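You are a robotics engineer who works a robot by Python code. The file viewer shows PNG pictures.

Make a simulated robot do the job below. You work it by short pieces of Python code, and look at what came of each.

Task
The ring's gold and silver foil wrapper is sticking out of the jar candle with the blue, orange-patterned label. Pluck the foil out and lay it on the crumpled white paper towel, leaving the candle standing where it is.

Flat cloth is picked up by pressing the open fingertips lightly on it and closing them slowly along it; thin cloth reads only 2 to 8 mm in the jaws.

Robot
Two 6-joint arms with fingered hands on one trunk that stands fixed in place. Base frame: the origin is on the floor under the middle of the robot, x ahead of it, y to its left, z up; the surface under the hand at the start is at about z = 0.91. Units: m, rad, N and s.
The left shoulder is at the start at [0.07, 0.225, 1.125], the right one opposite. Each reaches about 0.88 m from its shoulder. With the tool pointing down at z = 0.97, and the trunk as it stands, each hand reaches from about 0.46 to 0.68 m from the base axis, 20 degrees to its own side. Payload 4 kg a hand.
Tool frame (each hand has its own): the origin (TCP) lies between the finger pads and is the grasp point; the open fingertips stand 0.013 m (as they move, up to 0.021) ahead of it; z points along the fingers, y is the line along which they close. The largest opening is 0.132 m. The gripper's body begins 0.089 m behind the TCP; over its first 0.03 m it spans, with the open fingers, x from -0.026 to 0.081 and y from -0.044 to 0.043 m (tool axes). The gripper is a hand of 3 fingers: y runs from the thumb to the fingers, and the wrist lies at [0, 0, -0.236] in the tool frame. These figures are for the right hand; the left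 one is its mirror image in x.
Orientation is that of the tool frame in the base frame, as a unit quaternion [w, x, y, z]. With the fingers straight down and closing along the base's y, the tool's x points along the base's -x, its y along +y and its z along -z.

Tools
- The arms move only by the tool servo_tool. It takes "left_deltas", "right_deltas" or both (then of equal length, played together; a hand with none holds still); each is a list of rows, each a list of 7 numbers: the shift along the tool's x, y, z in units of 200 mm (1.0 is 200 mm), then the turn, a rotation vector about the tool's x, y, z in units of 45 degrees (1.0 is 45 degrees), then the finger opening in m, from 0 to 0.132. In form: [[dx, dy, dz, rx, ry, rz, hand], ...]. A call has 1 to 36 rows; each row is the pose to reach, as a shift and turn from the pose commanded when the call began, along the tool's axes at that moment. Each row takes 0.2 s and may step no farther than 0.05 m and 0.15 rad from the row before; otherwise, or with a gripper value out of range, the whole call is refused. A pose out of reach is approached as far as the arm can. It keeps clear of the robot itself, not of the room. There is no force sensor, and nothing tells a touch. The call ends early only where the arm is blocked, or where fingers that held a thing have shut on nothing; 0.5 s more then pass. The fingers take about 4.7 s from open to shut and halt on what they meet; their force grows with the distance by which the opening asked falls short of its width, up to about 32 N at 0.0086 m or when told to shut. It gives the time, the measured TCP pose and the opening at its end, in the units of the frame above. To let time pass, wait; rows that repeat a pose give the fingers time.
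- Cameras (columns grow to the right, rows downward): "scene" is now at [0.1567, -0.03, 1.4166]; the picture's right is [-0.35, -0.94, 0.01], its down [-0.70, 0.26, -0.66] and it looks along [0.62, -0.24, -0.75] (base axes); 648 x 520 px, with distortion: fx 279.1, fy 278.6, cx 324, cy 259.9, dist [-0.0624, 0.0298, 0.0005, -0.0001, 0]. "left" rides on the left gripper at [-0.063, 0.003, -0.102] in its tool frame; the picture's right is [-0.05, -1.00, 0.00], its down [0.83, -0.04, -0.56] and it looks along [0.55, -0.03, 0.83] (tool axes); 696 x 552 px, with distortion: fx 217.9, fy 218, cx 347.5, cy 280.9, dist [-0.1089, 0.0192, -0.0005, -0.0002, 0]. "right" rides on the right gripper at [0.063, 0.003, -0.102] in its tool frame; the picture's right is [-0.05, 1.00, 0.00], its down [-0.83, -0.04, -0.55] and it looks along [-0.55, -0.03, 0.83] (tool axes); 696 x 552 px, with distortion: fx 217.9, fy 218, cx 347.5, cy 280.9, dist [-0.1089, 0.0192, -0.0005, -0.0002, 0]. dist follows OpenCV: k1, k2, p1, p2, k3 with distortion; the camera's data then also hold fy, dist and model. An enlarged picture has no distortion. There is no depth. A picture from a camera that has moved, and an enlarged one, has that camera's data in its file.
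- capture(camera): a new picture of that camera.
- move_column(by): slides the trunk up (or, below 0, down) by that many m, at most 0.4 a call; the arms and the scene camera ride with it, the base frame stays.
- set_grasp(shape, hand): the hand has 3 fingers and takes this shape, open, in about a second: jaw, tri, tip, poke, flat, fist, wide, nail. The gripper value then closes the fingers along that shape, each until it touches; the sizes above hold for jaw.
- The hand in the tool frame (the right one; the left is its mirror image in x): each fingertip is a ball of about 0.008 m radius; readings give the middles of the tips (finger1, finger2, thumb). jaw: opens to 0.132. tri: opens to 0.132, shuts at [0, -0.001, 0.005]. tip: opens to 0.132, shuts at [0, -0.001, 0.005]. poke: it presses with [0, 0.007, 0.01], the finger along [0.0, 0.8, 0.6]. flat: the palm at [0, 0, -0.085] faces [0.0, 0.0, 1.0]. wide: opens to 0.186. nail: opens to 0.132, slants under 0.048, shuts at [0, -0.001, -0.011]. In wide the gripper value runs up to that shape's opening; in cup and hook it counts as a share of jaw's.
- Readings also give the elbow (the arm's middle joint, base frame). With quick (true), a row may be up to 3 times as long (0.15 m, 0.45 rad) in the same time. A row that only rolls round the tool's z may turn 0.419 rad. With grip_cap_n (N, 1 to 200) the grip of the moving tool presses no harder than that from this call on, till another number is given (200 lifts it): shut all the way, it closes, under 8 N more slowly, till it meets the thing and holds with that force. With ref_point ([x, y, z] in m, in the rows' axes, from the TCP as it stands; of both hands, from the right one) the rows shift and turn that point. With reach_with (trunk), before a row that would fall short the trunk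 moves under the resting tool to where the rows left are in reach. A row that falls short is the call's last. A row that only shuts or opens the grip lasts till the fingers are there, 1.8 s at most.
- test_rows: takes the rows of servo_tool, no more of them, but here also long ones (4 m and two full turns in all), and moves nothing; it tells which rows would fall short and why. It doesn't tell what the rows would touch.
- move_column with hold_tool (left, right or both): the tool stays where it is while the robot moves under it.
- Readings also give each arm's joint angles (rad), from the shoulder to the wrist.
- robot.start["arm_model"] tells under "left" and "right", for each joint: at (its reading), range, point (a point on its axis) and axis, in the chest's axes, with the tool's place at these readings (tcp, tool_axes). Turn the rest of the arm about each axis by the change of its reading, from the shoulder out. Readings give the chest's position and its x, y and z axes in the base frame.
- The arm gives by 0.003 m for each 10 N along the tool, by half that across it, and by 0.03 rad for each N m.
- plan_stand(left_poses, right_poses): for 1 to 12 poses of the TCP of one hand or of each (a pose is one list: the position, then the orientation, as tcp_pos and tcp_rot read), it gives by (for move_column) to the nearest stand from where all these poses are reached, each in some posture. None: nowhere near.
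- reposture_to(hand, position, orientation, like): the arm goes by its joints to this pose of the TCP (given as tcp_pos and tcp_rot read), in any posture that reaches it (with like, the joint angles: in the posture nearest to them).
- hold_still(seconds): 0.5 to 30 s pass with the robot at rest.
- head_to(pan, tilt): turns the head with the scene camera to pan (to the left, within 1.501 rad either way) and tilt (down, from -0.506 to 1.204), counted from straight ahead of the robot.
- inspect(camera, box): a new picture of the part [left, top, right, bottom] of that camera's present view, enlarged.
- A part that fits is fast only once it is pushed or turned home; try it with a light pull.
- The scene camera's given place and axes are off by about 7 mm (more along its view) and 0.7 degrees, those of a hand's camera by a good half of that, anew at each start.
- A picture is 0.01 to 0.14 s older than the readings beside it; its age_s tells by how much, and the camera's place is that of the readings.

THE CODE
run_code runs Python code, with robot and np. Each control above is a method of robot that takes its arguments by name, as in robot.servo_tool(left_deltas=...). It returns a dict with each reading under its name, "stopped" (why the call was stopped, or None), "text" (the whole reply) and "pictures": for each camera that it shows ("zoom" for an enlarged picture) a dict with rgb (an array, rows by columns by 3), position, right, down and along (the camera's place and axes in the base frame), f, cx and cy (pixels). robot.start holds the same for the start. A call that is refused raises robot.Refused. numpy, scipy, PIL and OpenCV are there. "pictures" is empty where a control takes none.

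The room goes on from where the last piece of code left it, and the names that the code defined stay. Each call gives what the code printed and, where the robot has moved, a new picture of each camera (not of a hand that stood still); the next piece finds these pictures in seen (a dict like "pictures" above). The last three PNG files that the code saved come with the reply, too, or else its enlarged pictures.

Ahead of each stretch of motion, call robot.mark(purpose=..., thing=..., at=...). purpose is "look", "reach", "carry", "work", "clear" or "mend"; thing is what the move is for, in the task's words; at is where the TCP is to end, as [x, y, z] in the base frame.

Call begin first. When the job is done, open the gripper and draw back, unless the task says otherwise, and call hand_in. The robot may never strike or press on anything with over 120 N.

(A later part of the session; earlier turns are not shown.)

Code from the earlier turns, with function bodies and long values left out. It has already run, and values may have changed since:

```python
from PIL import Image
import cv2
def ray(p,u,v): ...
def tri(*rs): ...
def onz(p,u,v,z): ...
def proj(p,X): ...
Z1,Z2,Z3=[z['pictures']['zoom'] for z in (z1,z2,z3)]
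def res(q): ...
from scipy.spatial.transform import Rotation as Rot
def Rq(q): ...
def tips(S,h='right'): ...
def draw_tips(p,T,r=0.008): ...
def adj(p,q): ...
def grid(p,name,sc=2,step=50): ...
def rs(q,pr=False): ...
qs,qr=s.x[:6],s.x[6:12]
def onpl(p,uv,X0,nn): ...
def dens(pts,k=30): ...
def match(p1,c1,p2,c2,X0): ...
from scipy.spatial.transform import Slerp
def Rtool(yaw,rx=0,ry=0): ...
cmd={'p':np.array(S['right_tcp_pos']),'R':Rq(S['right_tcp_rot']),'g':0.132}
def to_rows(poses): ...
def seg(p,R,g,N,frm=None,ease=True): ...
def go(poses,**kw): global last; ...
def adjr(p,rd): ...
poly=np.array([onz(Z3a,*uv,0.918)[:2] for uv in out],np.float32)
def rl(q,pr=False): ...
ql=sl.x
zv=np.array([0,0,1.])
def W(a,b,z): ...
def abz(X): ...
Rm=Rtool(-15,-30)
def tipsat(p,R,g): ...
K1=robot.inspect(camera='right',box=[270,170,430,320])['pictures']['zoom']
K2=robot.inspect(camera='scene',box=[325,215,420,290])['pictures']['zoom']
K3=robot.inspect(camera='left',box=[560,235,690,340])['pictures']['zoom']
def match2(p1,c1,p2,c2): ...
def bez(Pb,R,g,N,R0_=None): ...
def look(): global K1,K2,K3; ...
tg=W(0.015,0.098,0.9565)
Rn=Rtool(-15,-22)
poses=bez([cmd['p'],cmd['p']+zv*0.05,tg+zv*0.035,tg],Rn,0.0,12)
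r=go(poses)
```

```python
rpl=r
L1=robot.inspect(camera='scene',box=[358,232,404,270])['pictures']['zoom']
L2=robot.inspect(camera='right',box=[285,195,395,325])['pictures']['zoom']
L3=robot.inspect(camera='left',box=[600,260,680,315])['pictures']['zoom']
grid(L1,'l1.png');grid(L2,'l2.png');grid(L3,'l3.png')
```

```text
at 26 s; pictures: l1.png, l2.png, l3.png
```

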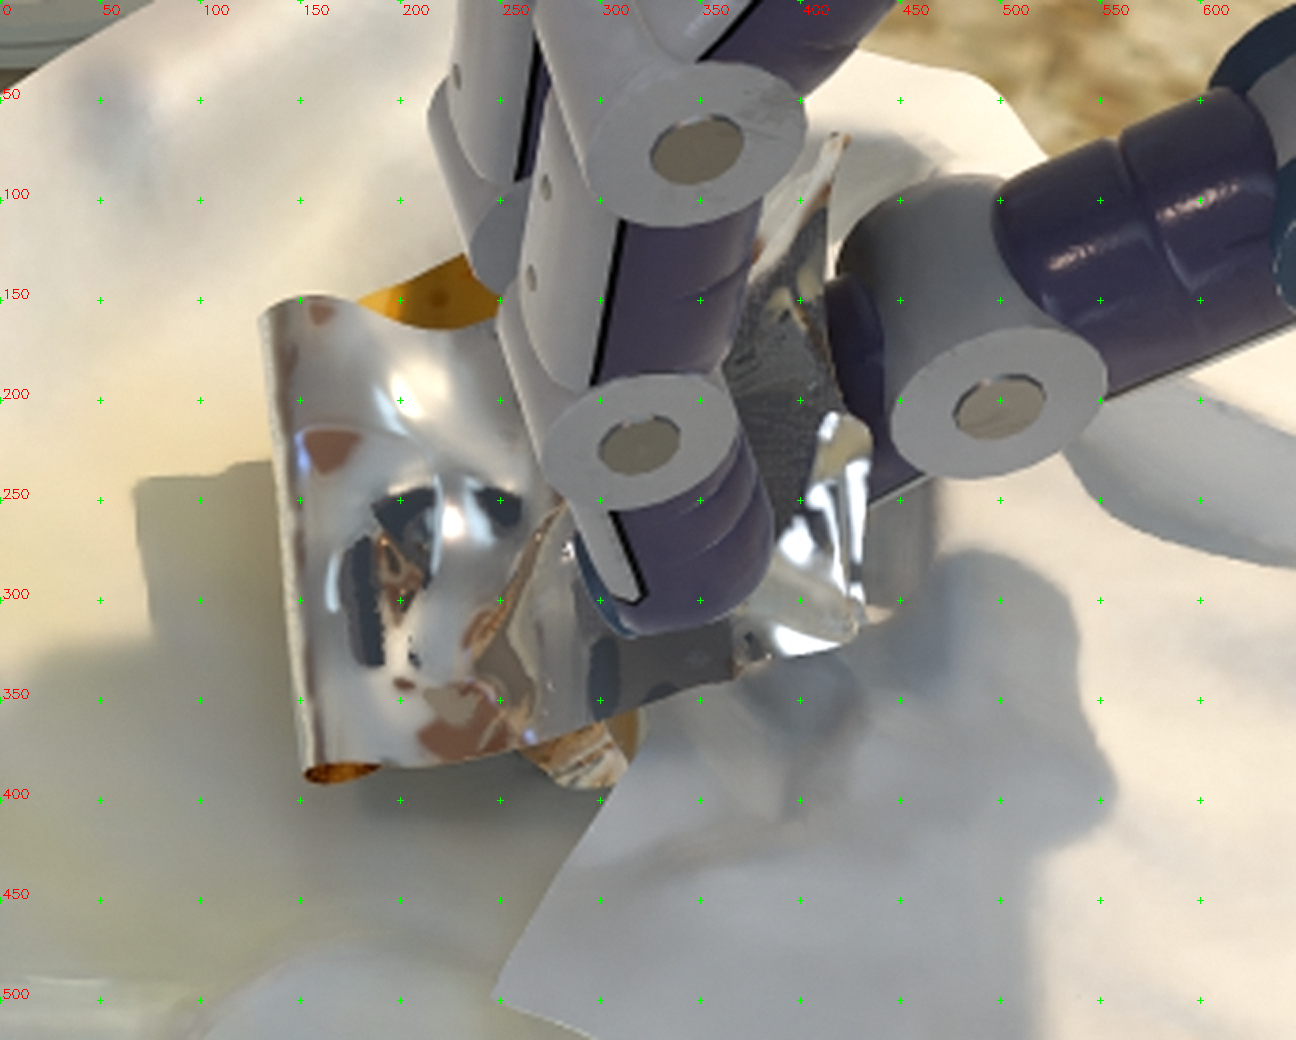

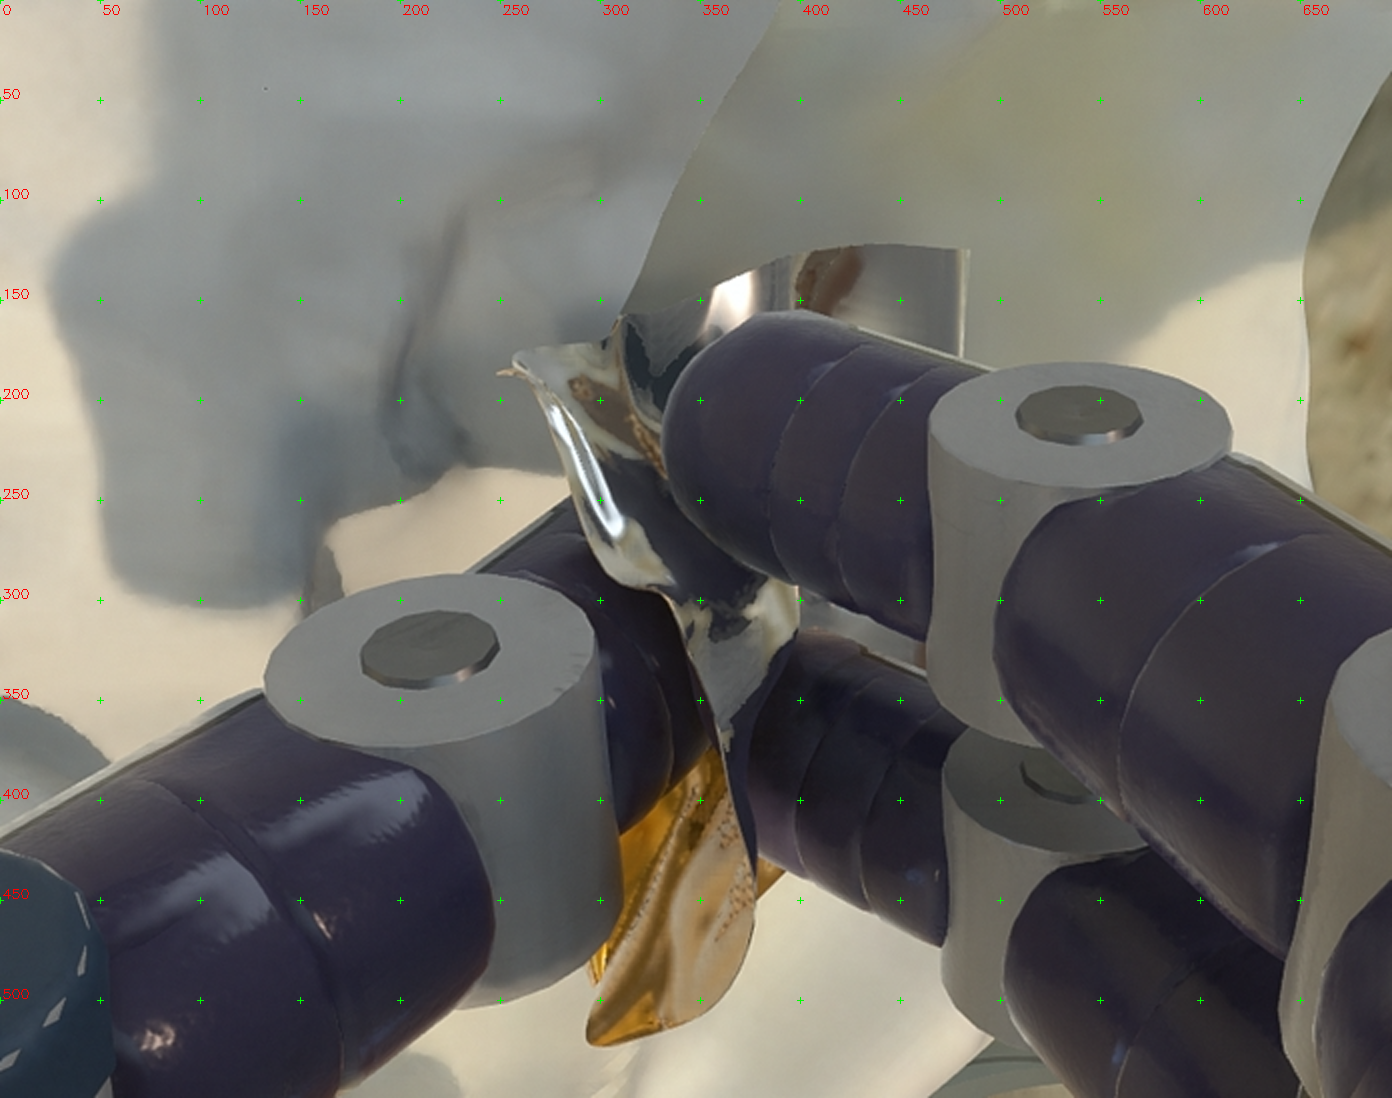

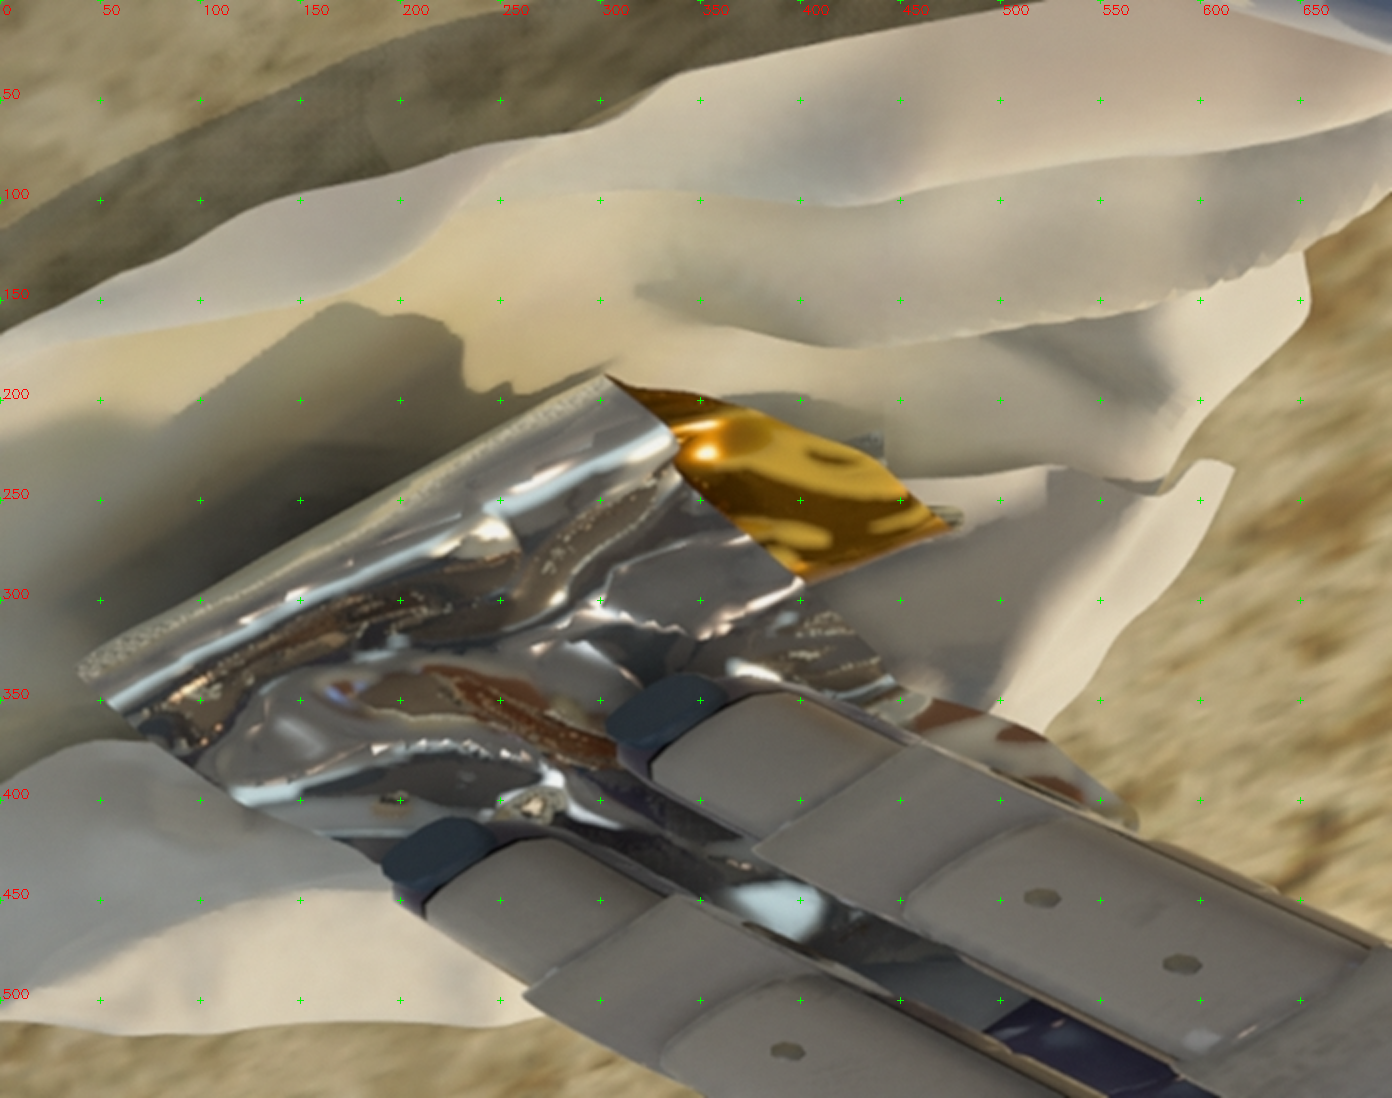

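```python
L1a,L3a=adj(L1,qs),adj(L3,ql)
for nm,obs in {'ridge near':((L1a,152,387),(L3a,40,335)),'ridge far':((L1a,130,158),(L3a,303,187))}.items():
    X,e=tri(*[ray(*o) for o in obs]);print(nm,abz(X),e)
up=W(0.012,0.088,1.005)
robot.mark(purpose='mend',thing='gold and silver foil wrapper, out from under the towel fold',at=[float(x) for x in up])
r=go(bez([cmd['p'],W(0.015,0.062,0.962),W(0.014,0.065,0.995),up],Rn,0.0,9));rup=r
M1=robot.inspect(camera='right',box=[260,170,440,330])['pictures']['zoom']
M2=robot.inspect(camera='scene',box=[335,205,430,290])['pictures']['zoom']
M3=robot.inspect(camera='left',box=[570,245,696,345])['pictures']['zoom']
grid(M1,'m1.png');grid(M2,'m2.png');grid(M3,'m3.png')
```

```text
ridge near [[0.0009 0.0652 0.9219]] [0.0007, 0.0007]
ridge far [[0.0511 0.0689 0.928 ]] [0.0007, 0.0007]
None 28.4 [0.5322, -0.3169, 1.0033] [0.027, 0.128, 0.973, 0.191] 0.0 [[0.0125, 0.0042, 0.0069], [-0.012, 0.0035, 0.0061], [0.0002, -0.0064, 0.0057]] [2.775, 0.62, 0.0, 1.719, -0.218, -0.967, -1.449]
err [ 0.0008 -0.0003 -0.0017] [-0.0042 -0.0036 -0.0009]
at 28 s; pictures: scene, right, m1.png, m2.png, m3.png
```

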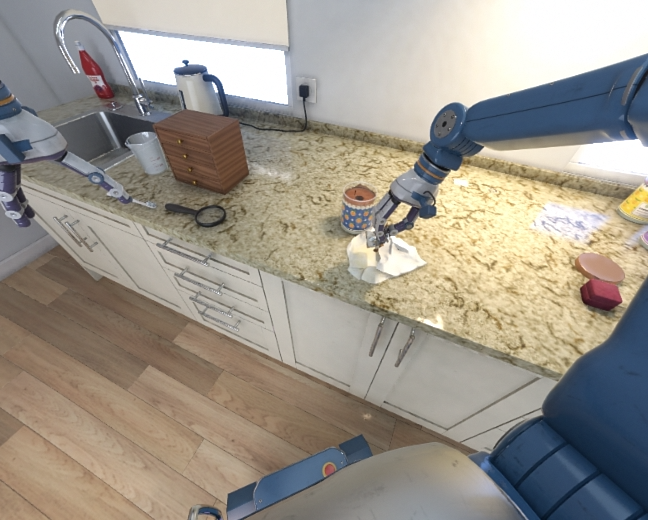

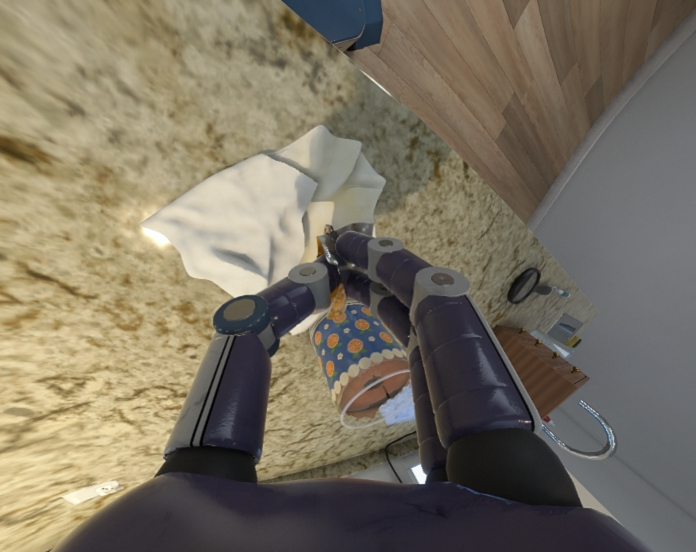

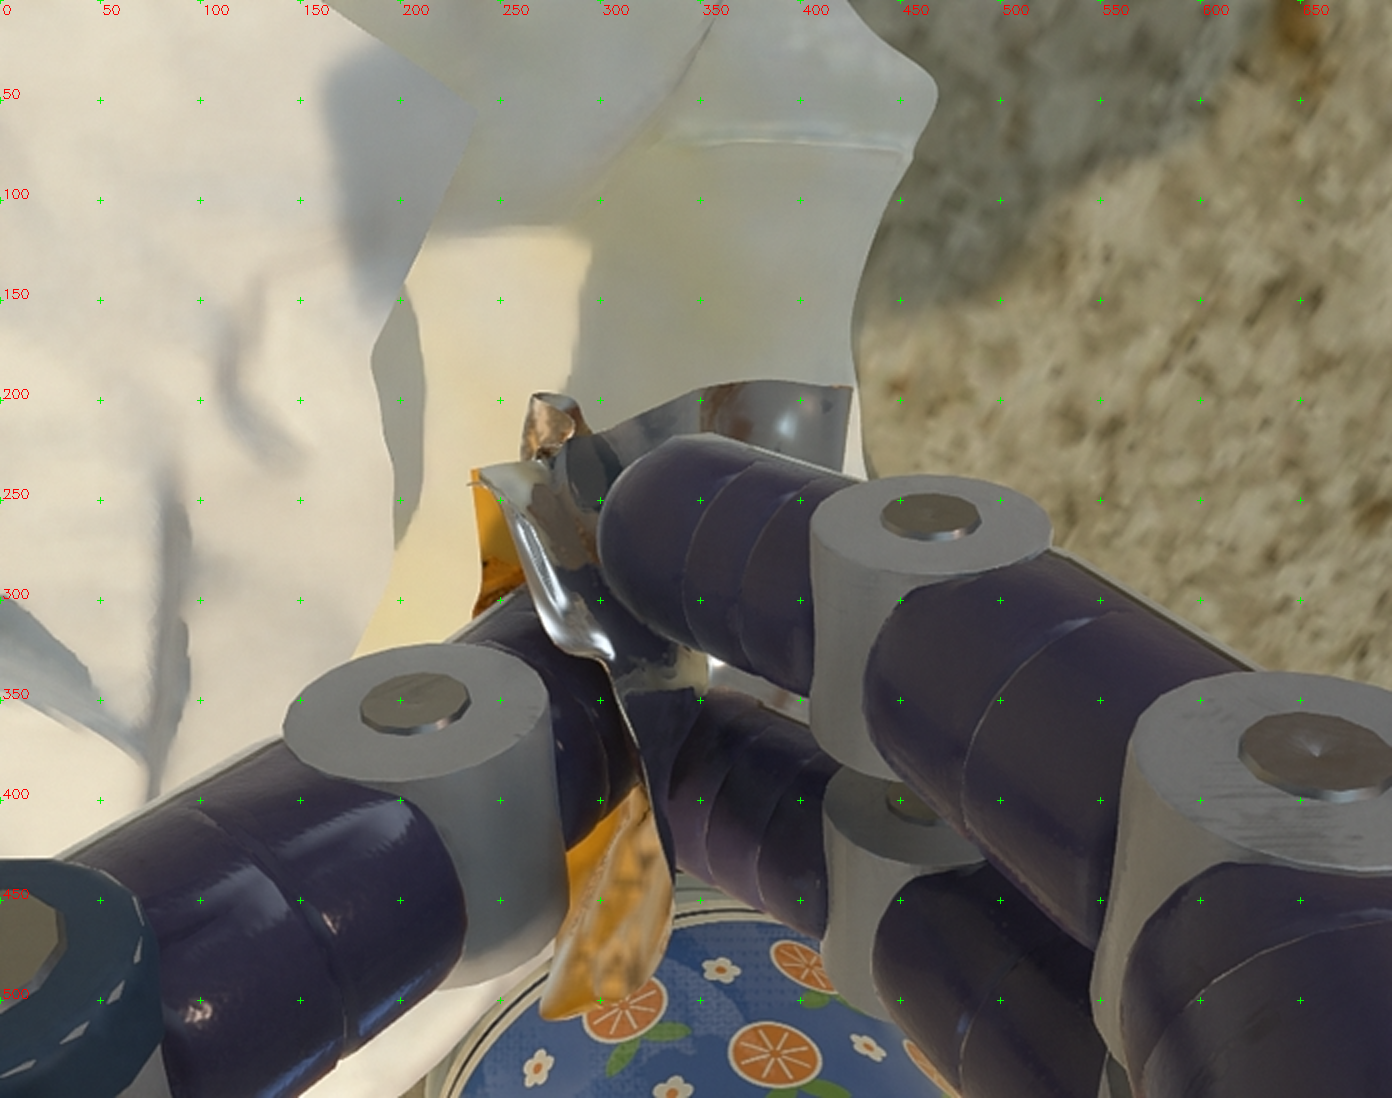

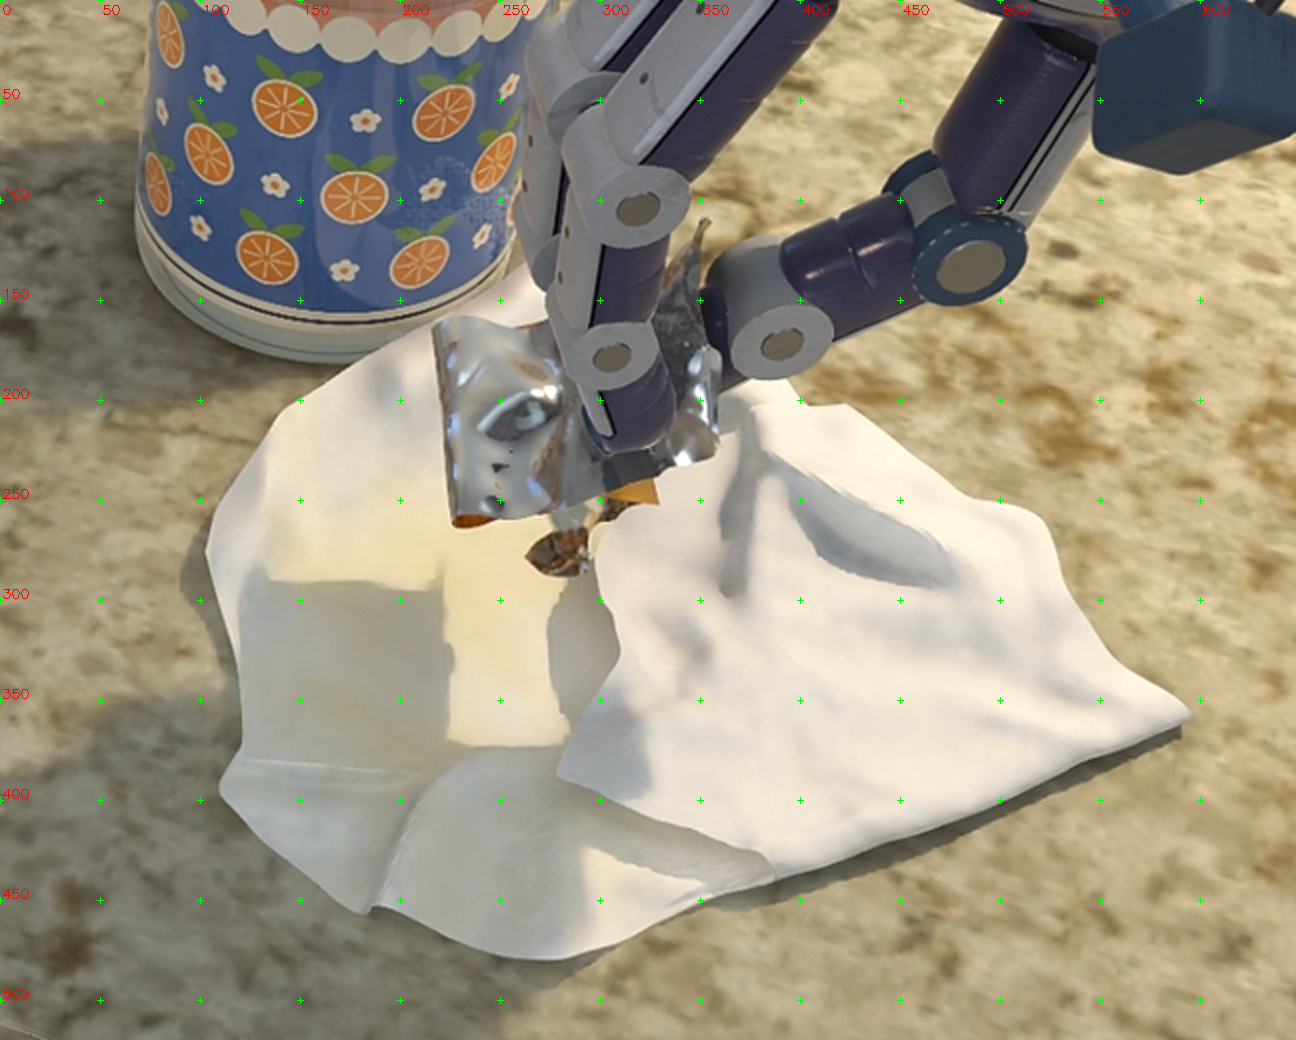

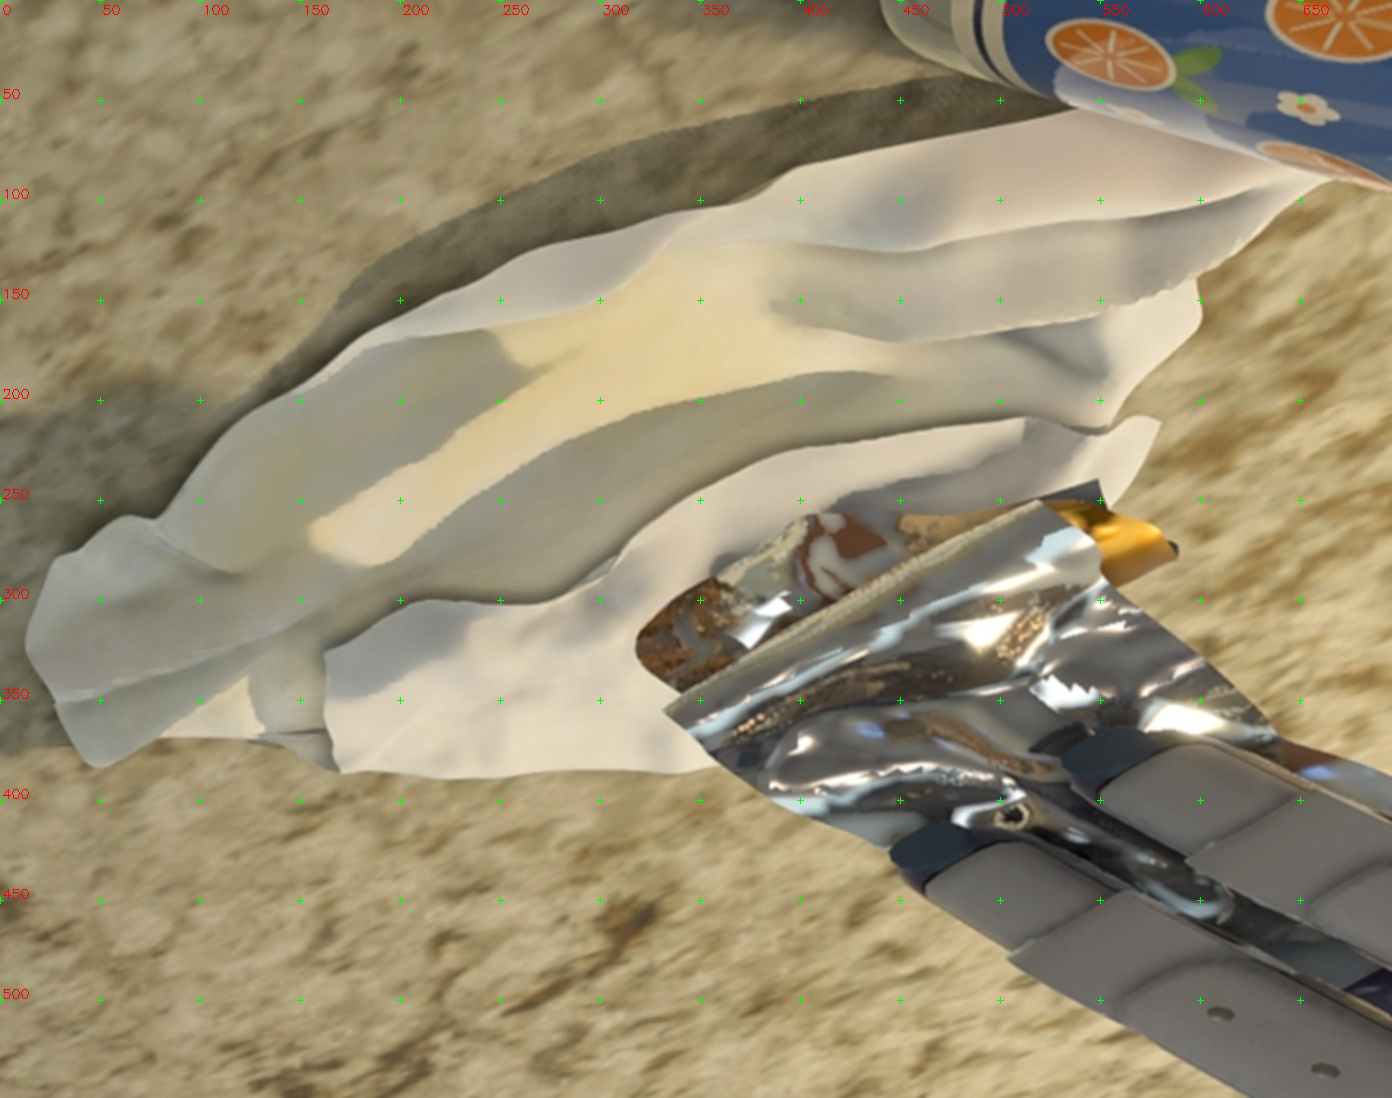

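```python
M1a,M2a,M3a=adjr(M1,rup),adj(M2,qs),adj(M3,ql)
print('tcp',abz(np.array(rup['right_tcp_pos'])))
for nm,obs in {'ridge near':((M1a,426,193),(M2a,227,261),(M3a,332,355)),'ridge far':((M2a,216,160),(M3a,520,250)),
 'gold corner':((M1a,236,235),(M2a,329,251)),'gold near bulge':((M1a,272,197),(M2a,285,288)),'bulge2':((M2a,264,279),(M3a,319,325)),
 'gc2':((M1a,236,235),(M2a,329,251),(M3a,405,257)),
 'flap corner':((M1a,238,55),(M2a,279,386),(M3a,162,326)),'notch':((M1a,186,180),(M2a,310,325)),'tip':((M2a,378,205),(M3a,512,209))}.items():
    X,e=tri(*[ray(*o) for o in obs]);print(nm,abz(X),e)
for uv in [(104,275),(110,395),(183,456),(275,480),(388,440),(595,357),(525,262),(425,203),(300,270),(430,340),(400,300),(470,290)]:
    print(uv,abz(onz(M2a,*uv,0.92)))
print(abz(np.c_[poly,np.zeros(len(poly))]))
```

```text
tcp [[0.0128 0.088  1.0033]]
ridge near [[-0.0021  0.0536  0.9705]] [0.0026, 0.0016, 0.0022]
ridge far [[0.0475 0.0583 0.9728]] [0.0016, 0.0016]
gold corner [[0.0019 0.0933 0.9706]] [0.0013, 0.0013]
gold near bulge [[0.0026 0.0799 0.9506]] [0.0014, 0.0014]
bulge2 [[0.0024 0.0718 0.9525]] [0.0016, 0.0016]
gc2 [[0.0237 0.0935 0.9419]] [0.012, 0.0104, 0.0085]
flap corner [[-0.0225  0.0769  0.9208]] [0.0023, 0.0014, 0.0022]
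notch [[0.0041 0.0937 0.9267]] [0.0013, 0.0013]
tip [[0.0609 0.1329 0.9293]] [0.0038, 0.0038]
(104, 275) [[0.0405 0.0181 0.92  ]]
(110, 395) [[-0.0227  0.013   0.92  ]]
(183, 456) [[-0.0534  0.0366  0.92  ]]
(275, 480) [[-0.0663  0.0687  0.92  ]]
(388, 440) [[-0.0501  0.1145  0.92  ]]
(595, 357) [[-0.0138  0.2052  0.92  ]]
(525, 262) [[0.0388 0.1924 0.92  ]]
(425, 203) [[0.0755 0.1596 0.92  ]]
(300, 270) [[0.0391 0.0987 0.92  ]]
(430, 340) [[-0.0015  0.1426  0.92  ]]
(400, 300) [[0.0204 0.1358 0.92  ]]
(470, 290) [[0.0244 0.1655 0.92  ]]
[[ 0.1323  0.1139  0.    ]
 [ 0.1206  0.0878  0.    ]
 [ 0.1013  0.0612  0.    ]
 [ 0.0857  0.0397  0.    ]
 [ 0.0448  0.0174  0.    ]
 [ 0.0058  0.0185  0.    ]
 [-0.0194  0.0127  0.    ]
 [-0.0499  0.0331  0.    ]
 [-0.0639  0.0628  0.    ]
 [-0.0595  0.0869  0.    ]
 [-0.0491  0.1113  0.    ]
 [-0.0334  0.1577  0.    ]
 [-0.0097  0.2048  0.    ]
 [ 0.009   0.191   0.    ]
 [ 0.0463  0.1832  0.    ]
 [ 0.0822  0.1505  0.    ]
 [ 0.0978  0.1283  0.    ]]
at 28 s; pictures: none, as the robot has not moved
```

```python
tg=W(0.005,0.131,0.963)
robot.mark(purpose='mend',thing='gold and silver foil wrapper, onto the middle of the paper towel',at=[float(x) for x in tg])
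poses=bez([cmd['p'],W(0.008,0.135,1.01),W(0.005,0.155,0.99),tg],Rn,0.0,10)
print(abz(np.array([q[0] for q in poses])))
r=go(poses)
look();print(abz(tips(r)))
```

```text
[[0.0117 0.0919 1.0054]
 [0.0108 0.1017 1.0058]
 [0.0096 0.1145 1.0049]
 [0.0082 0.1268 1.0018]
 [0.007  0.1361 0.996 ]
 [0.006  0.1407 0.9881]
 [0.0054 0.1405 0.9793]
 [0.0051 0.137  0.9712]
 [0.005  0.1329 0.9653]
 [0.005  0.131  0.963 ]]
None 30.7 [0.5125, -0.3545, 0.9623] [0.028, 0.128, 0.973, 0.191] 0.0 [[0.0125, 0.0042, 0.0069], [-0.012, 0.0035, 0.0061], [0.0002, -0.0064, 0.0057]] [2.78, 0.82, 0.0, 1.752, -0.449, -0.951, -1.395]
err [ 0.0005  0.0011 -0.0007] [-0.0044 -0.0055 -0.0013]
[[-0.0076  0.1237  0.9574]
 [ 0.017   0.1238  0.958 ]
 [ 0.0051  0.1335  0.9546]]
at 31 s; pictures: scene, right, k1.png, k2.png, k3.png
```

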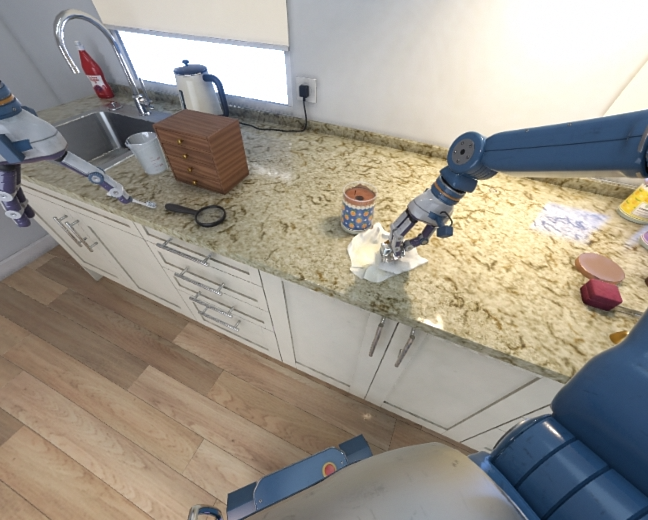

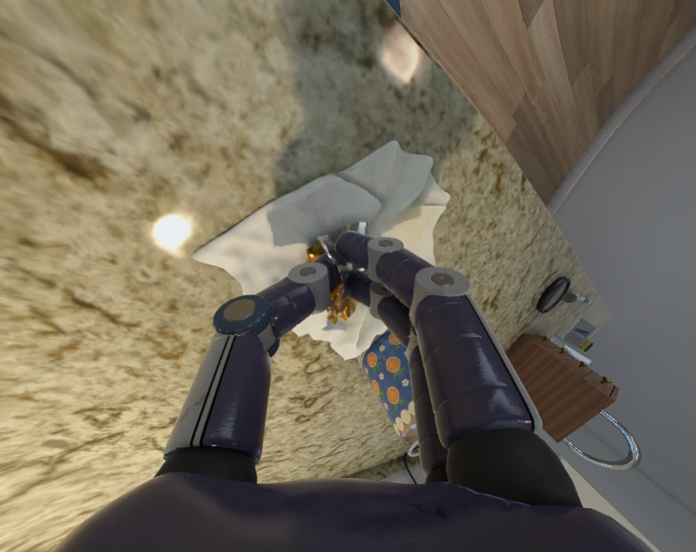

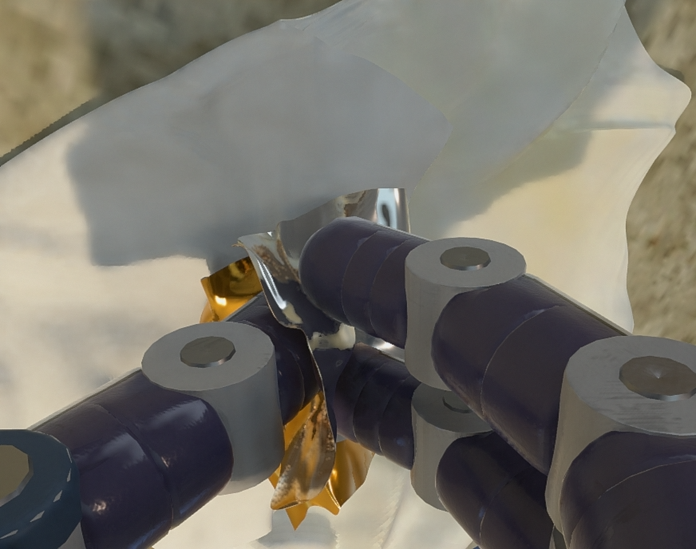

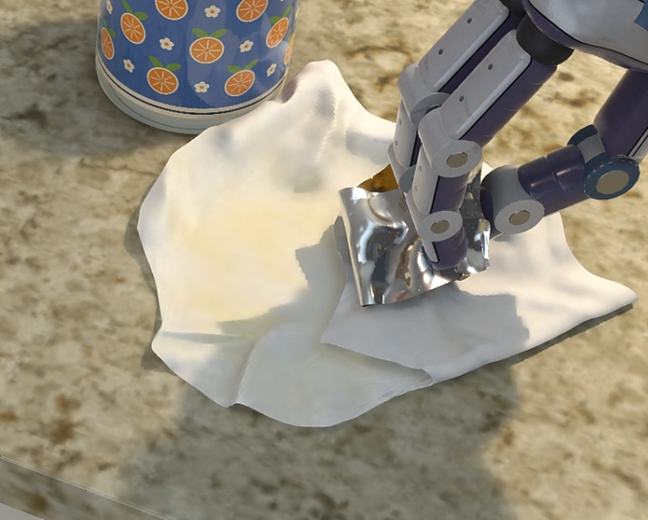

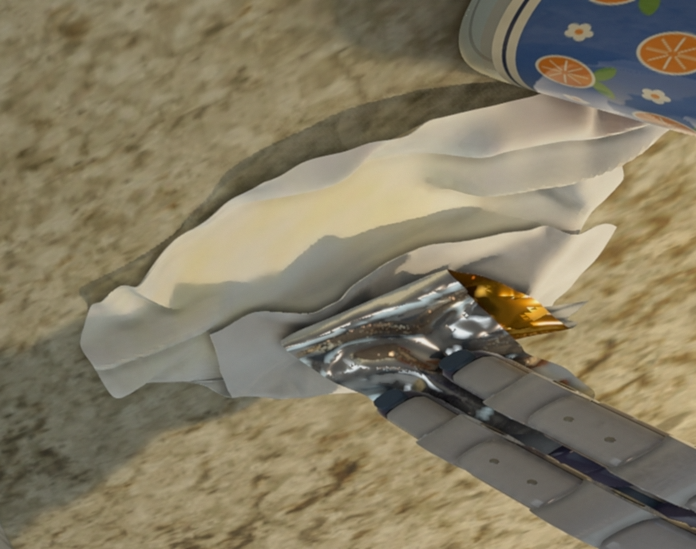

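```python
robot.mark(purpose='clear',thing='gold and silver foil wrapper',at=[float(x) for x in W(0.0,0.19,1.07)])
r=go(seg(W(0.005,0.132,0.971),Rn,0.024,7))
look();print(abz(tips(r)))
```

```text
None 33.1 [0.5111, -0.3571, 0.9706] [0.029, 0.128, 0.973, 0.191] 0.024 [[0.0114, 0.0204, 0.0053], [-0.0123, 0.0198, 0.0064], [0.0006, -0.0209, 0.0043]] [2.803, 0.829, 0.0, 1.749, -0.457, -0.976, -1.386]
err [-0.0006 -0.0006 -0.0004] [-0.0047 -0.0075 -0.0016]
[[-0.0076  0.1122  0.9733]
 [ 0.0161  0.1115  0.9723]
 [ 0.0047  0.1504  0.9587]]
at 33 s; pictures: scene, right, k1.png, k2.png, k3.png
```

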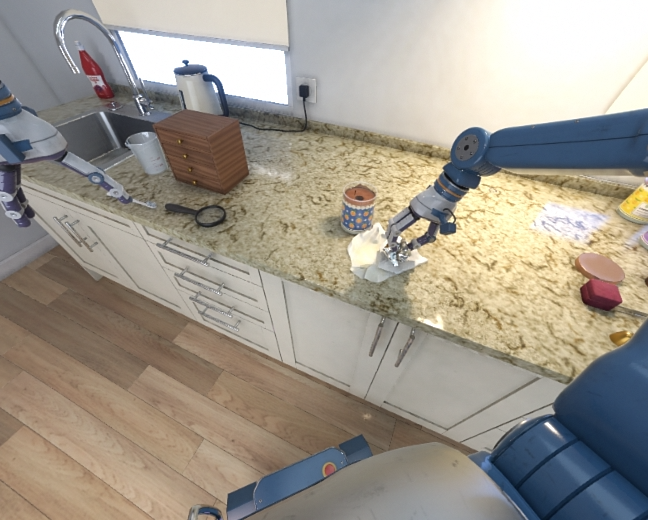

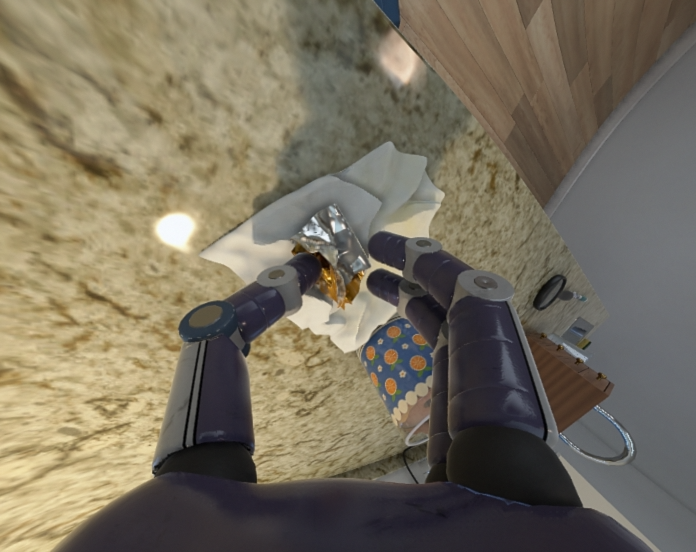

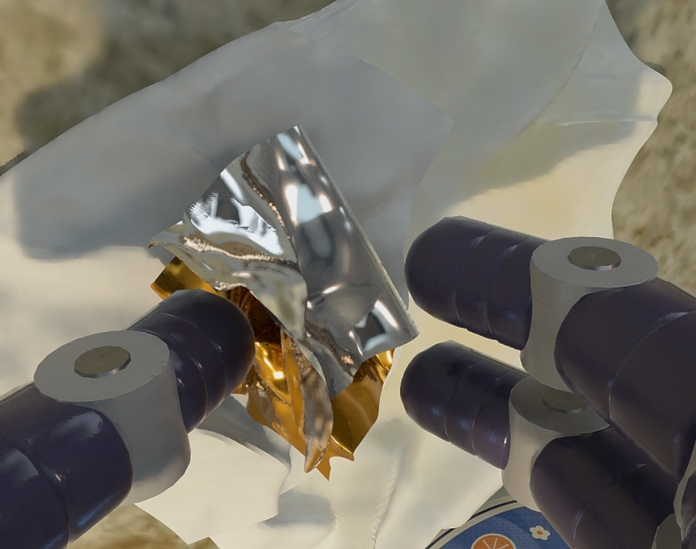

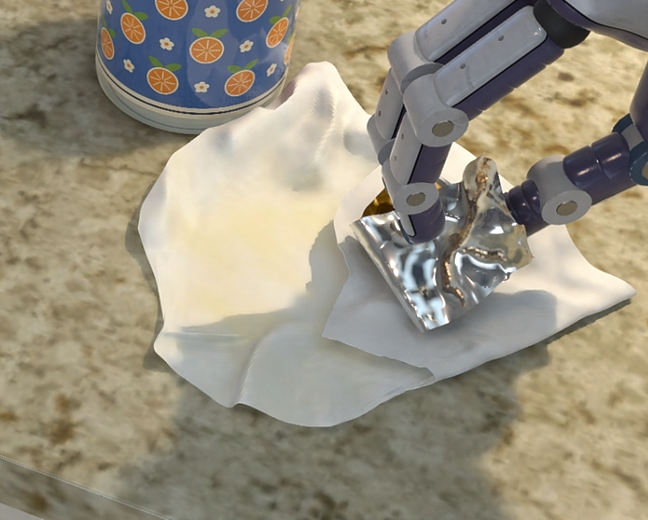

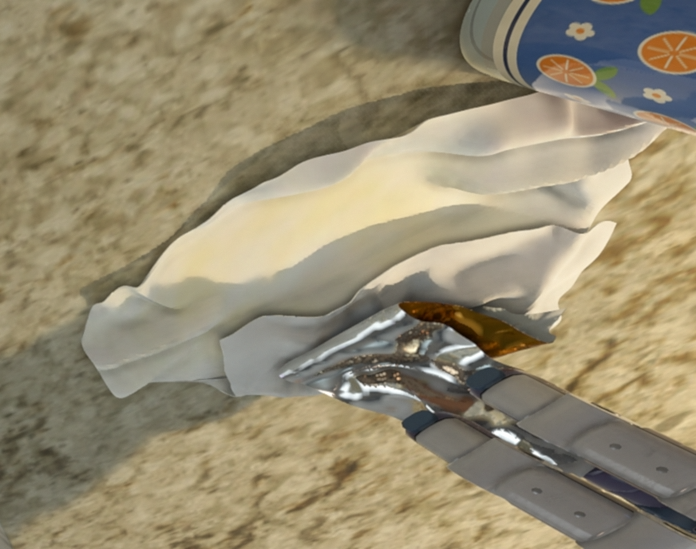

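```python
end=cmd['p']-0.13*Rn[:,2]
robot.mark(purpose='clear',thing='gold and silver foil wrapper',at=[float(x) for x in end])
r=go(seg(end,Rn,0.085,11));rend=r
N1=robot.inspect(camera='right',box=[200,130,420,340])['pictures']['zoom']
N2=robot.inspect(camera='scene',box=[300,150,450,300])['pictures']['zoom']
N3=robot.inspect(camera='left',box=[560,225,696,335])['pictures']['zoom']
for n_,p in(('n1',N1),('n2',N2),('n3',N3)):Image.fromarray(p['rgb']).save(n_+'.png')
```

```text
None 36.2 [0.4964, -0.4033, 1.0898] [0.025, 0.126, 0.973, 0.191] 0.0821 [[0.0123, 0.0498, 0.0047], [-0.0123, 0.05, 0.0066], [0.0008, -0.0502, 0.0038]] [2.993, 0.82, 0.0, 1.539, -0.429, -1.347, -1.407]
err [-0.0027  0.0003 -0.0017] [-0.0038  0.0011 -0.004 ]
at 36 s; pictures: scene, right, n1.png, n2.png, n3.png
```

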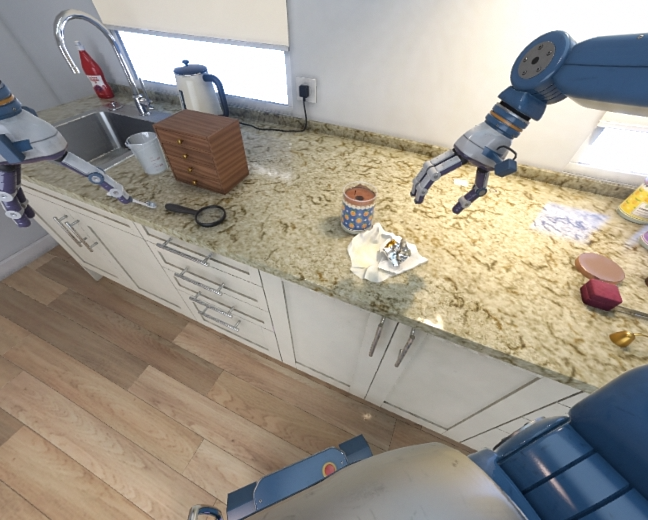

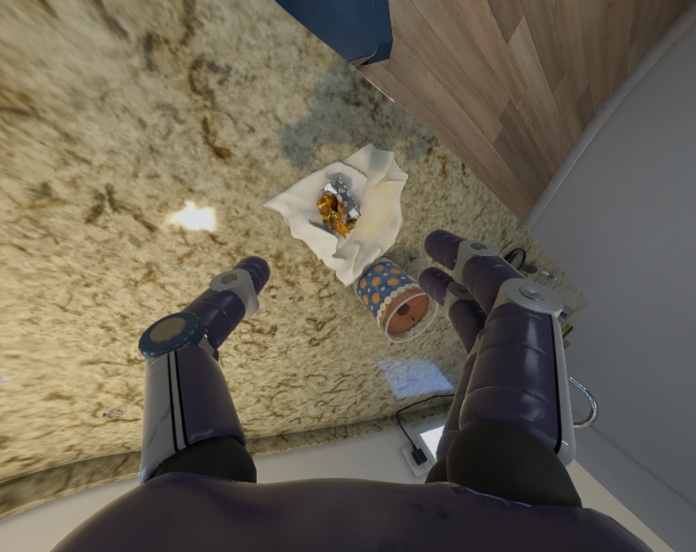

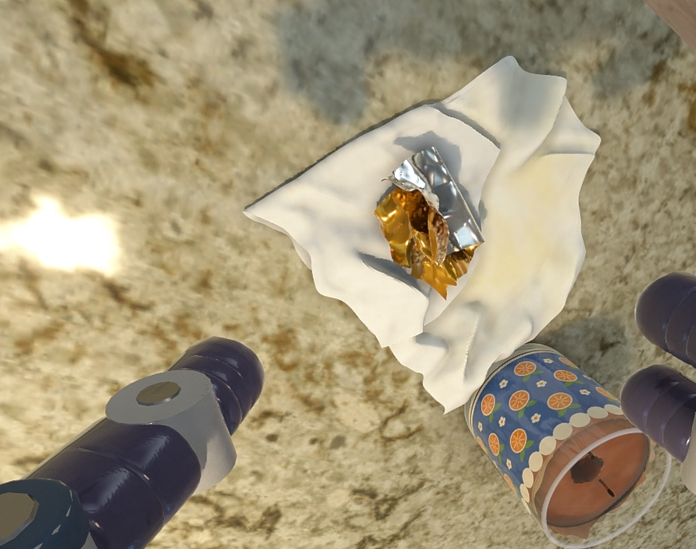

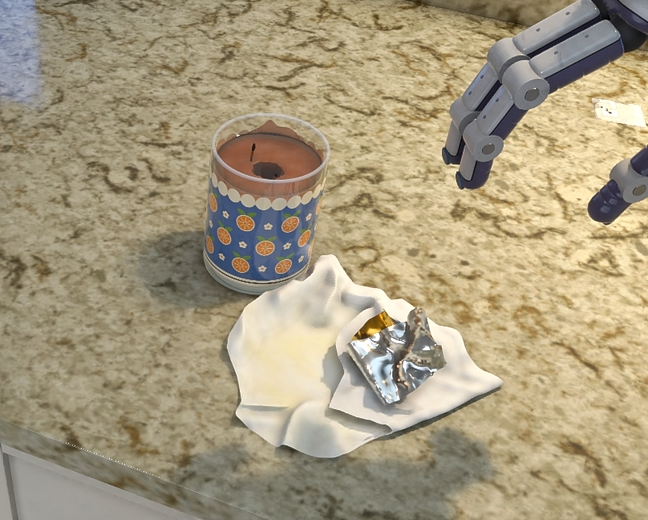

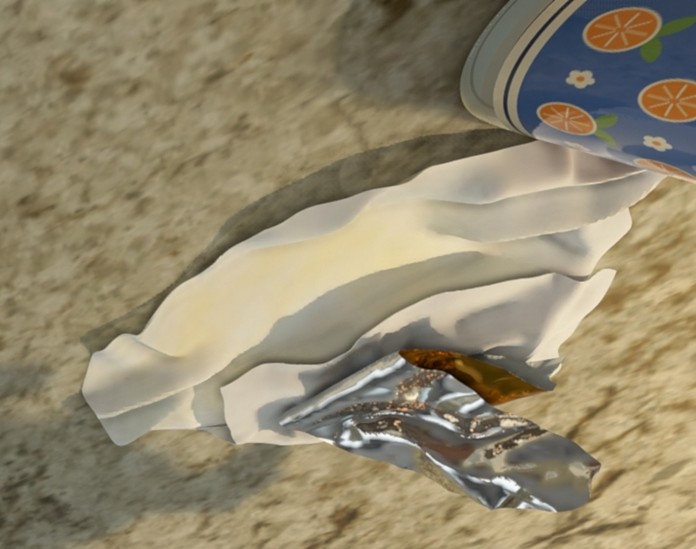

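```python
import time;time.sleep(2)
e=robot.inspect(camera='scene',box=[300,150,450,300]);N4=e['pictures']['zoom']
def shift(a,b,box):
    x0,y0,x1,y1=box;g=lambda p:cv2.cvtColor(p['rgb'][y0:y1,x0:x1],cv2.COLOR_RGB2GRAY).astype(np.float32)
    return cv2.phaseCorrelate(g(a),g(b))
print('candle vs start (px)',shift(Z3,N4,(205,195,305,275)));print('foil vs last (px)',shift(N2,N4,(340,300,450,410)))
for p0,p1 in(((497,391),(503,382)),((226,413),(237,413)),((330,261),(330,255))):print('towel',onz(N4,*p1,0.918)-onz(Z3,*p0,0.918))
```

```text
candle vs start (px) ((-0.03176271186248414, 0.11500638236620375), 0.9374787042140961)
foil vs last (px) ((0.009359722554471261, -0.000754459189565182), 0.9967327542437447)
towel [ 0.0058 -0.009   0.    ]
towel [-0.0025 -0.0071  0.    ]
towel [ 0.0066 -0.0036  0.    ]
at 36 s; pictures: 087_zoom.png
```

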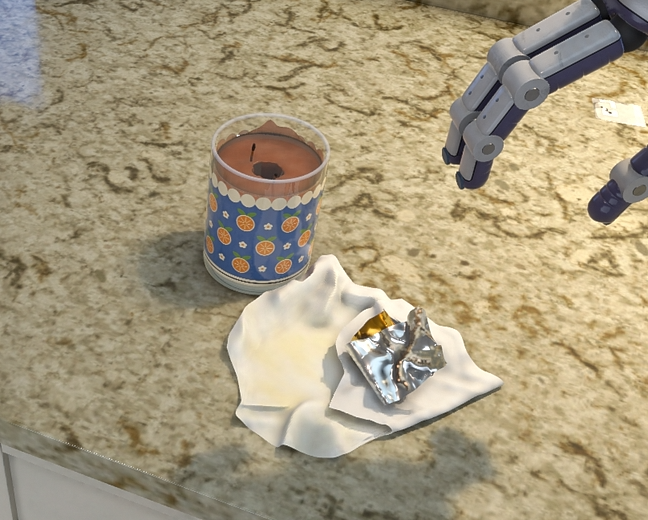

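Request:
hand_in()

```text
Handed in.
```

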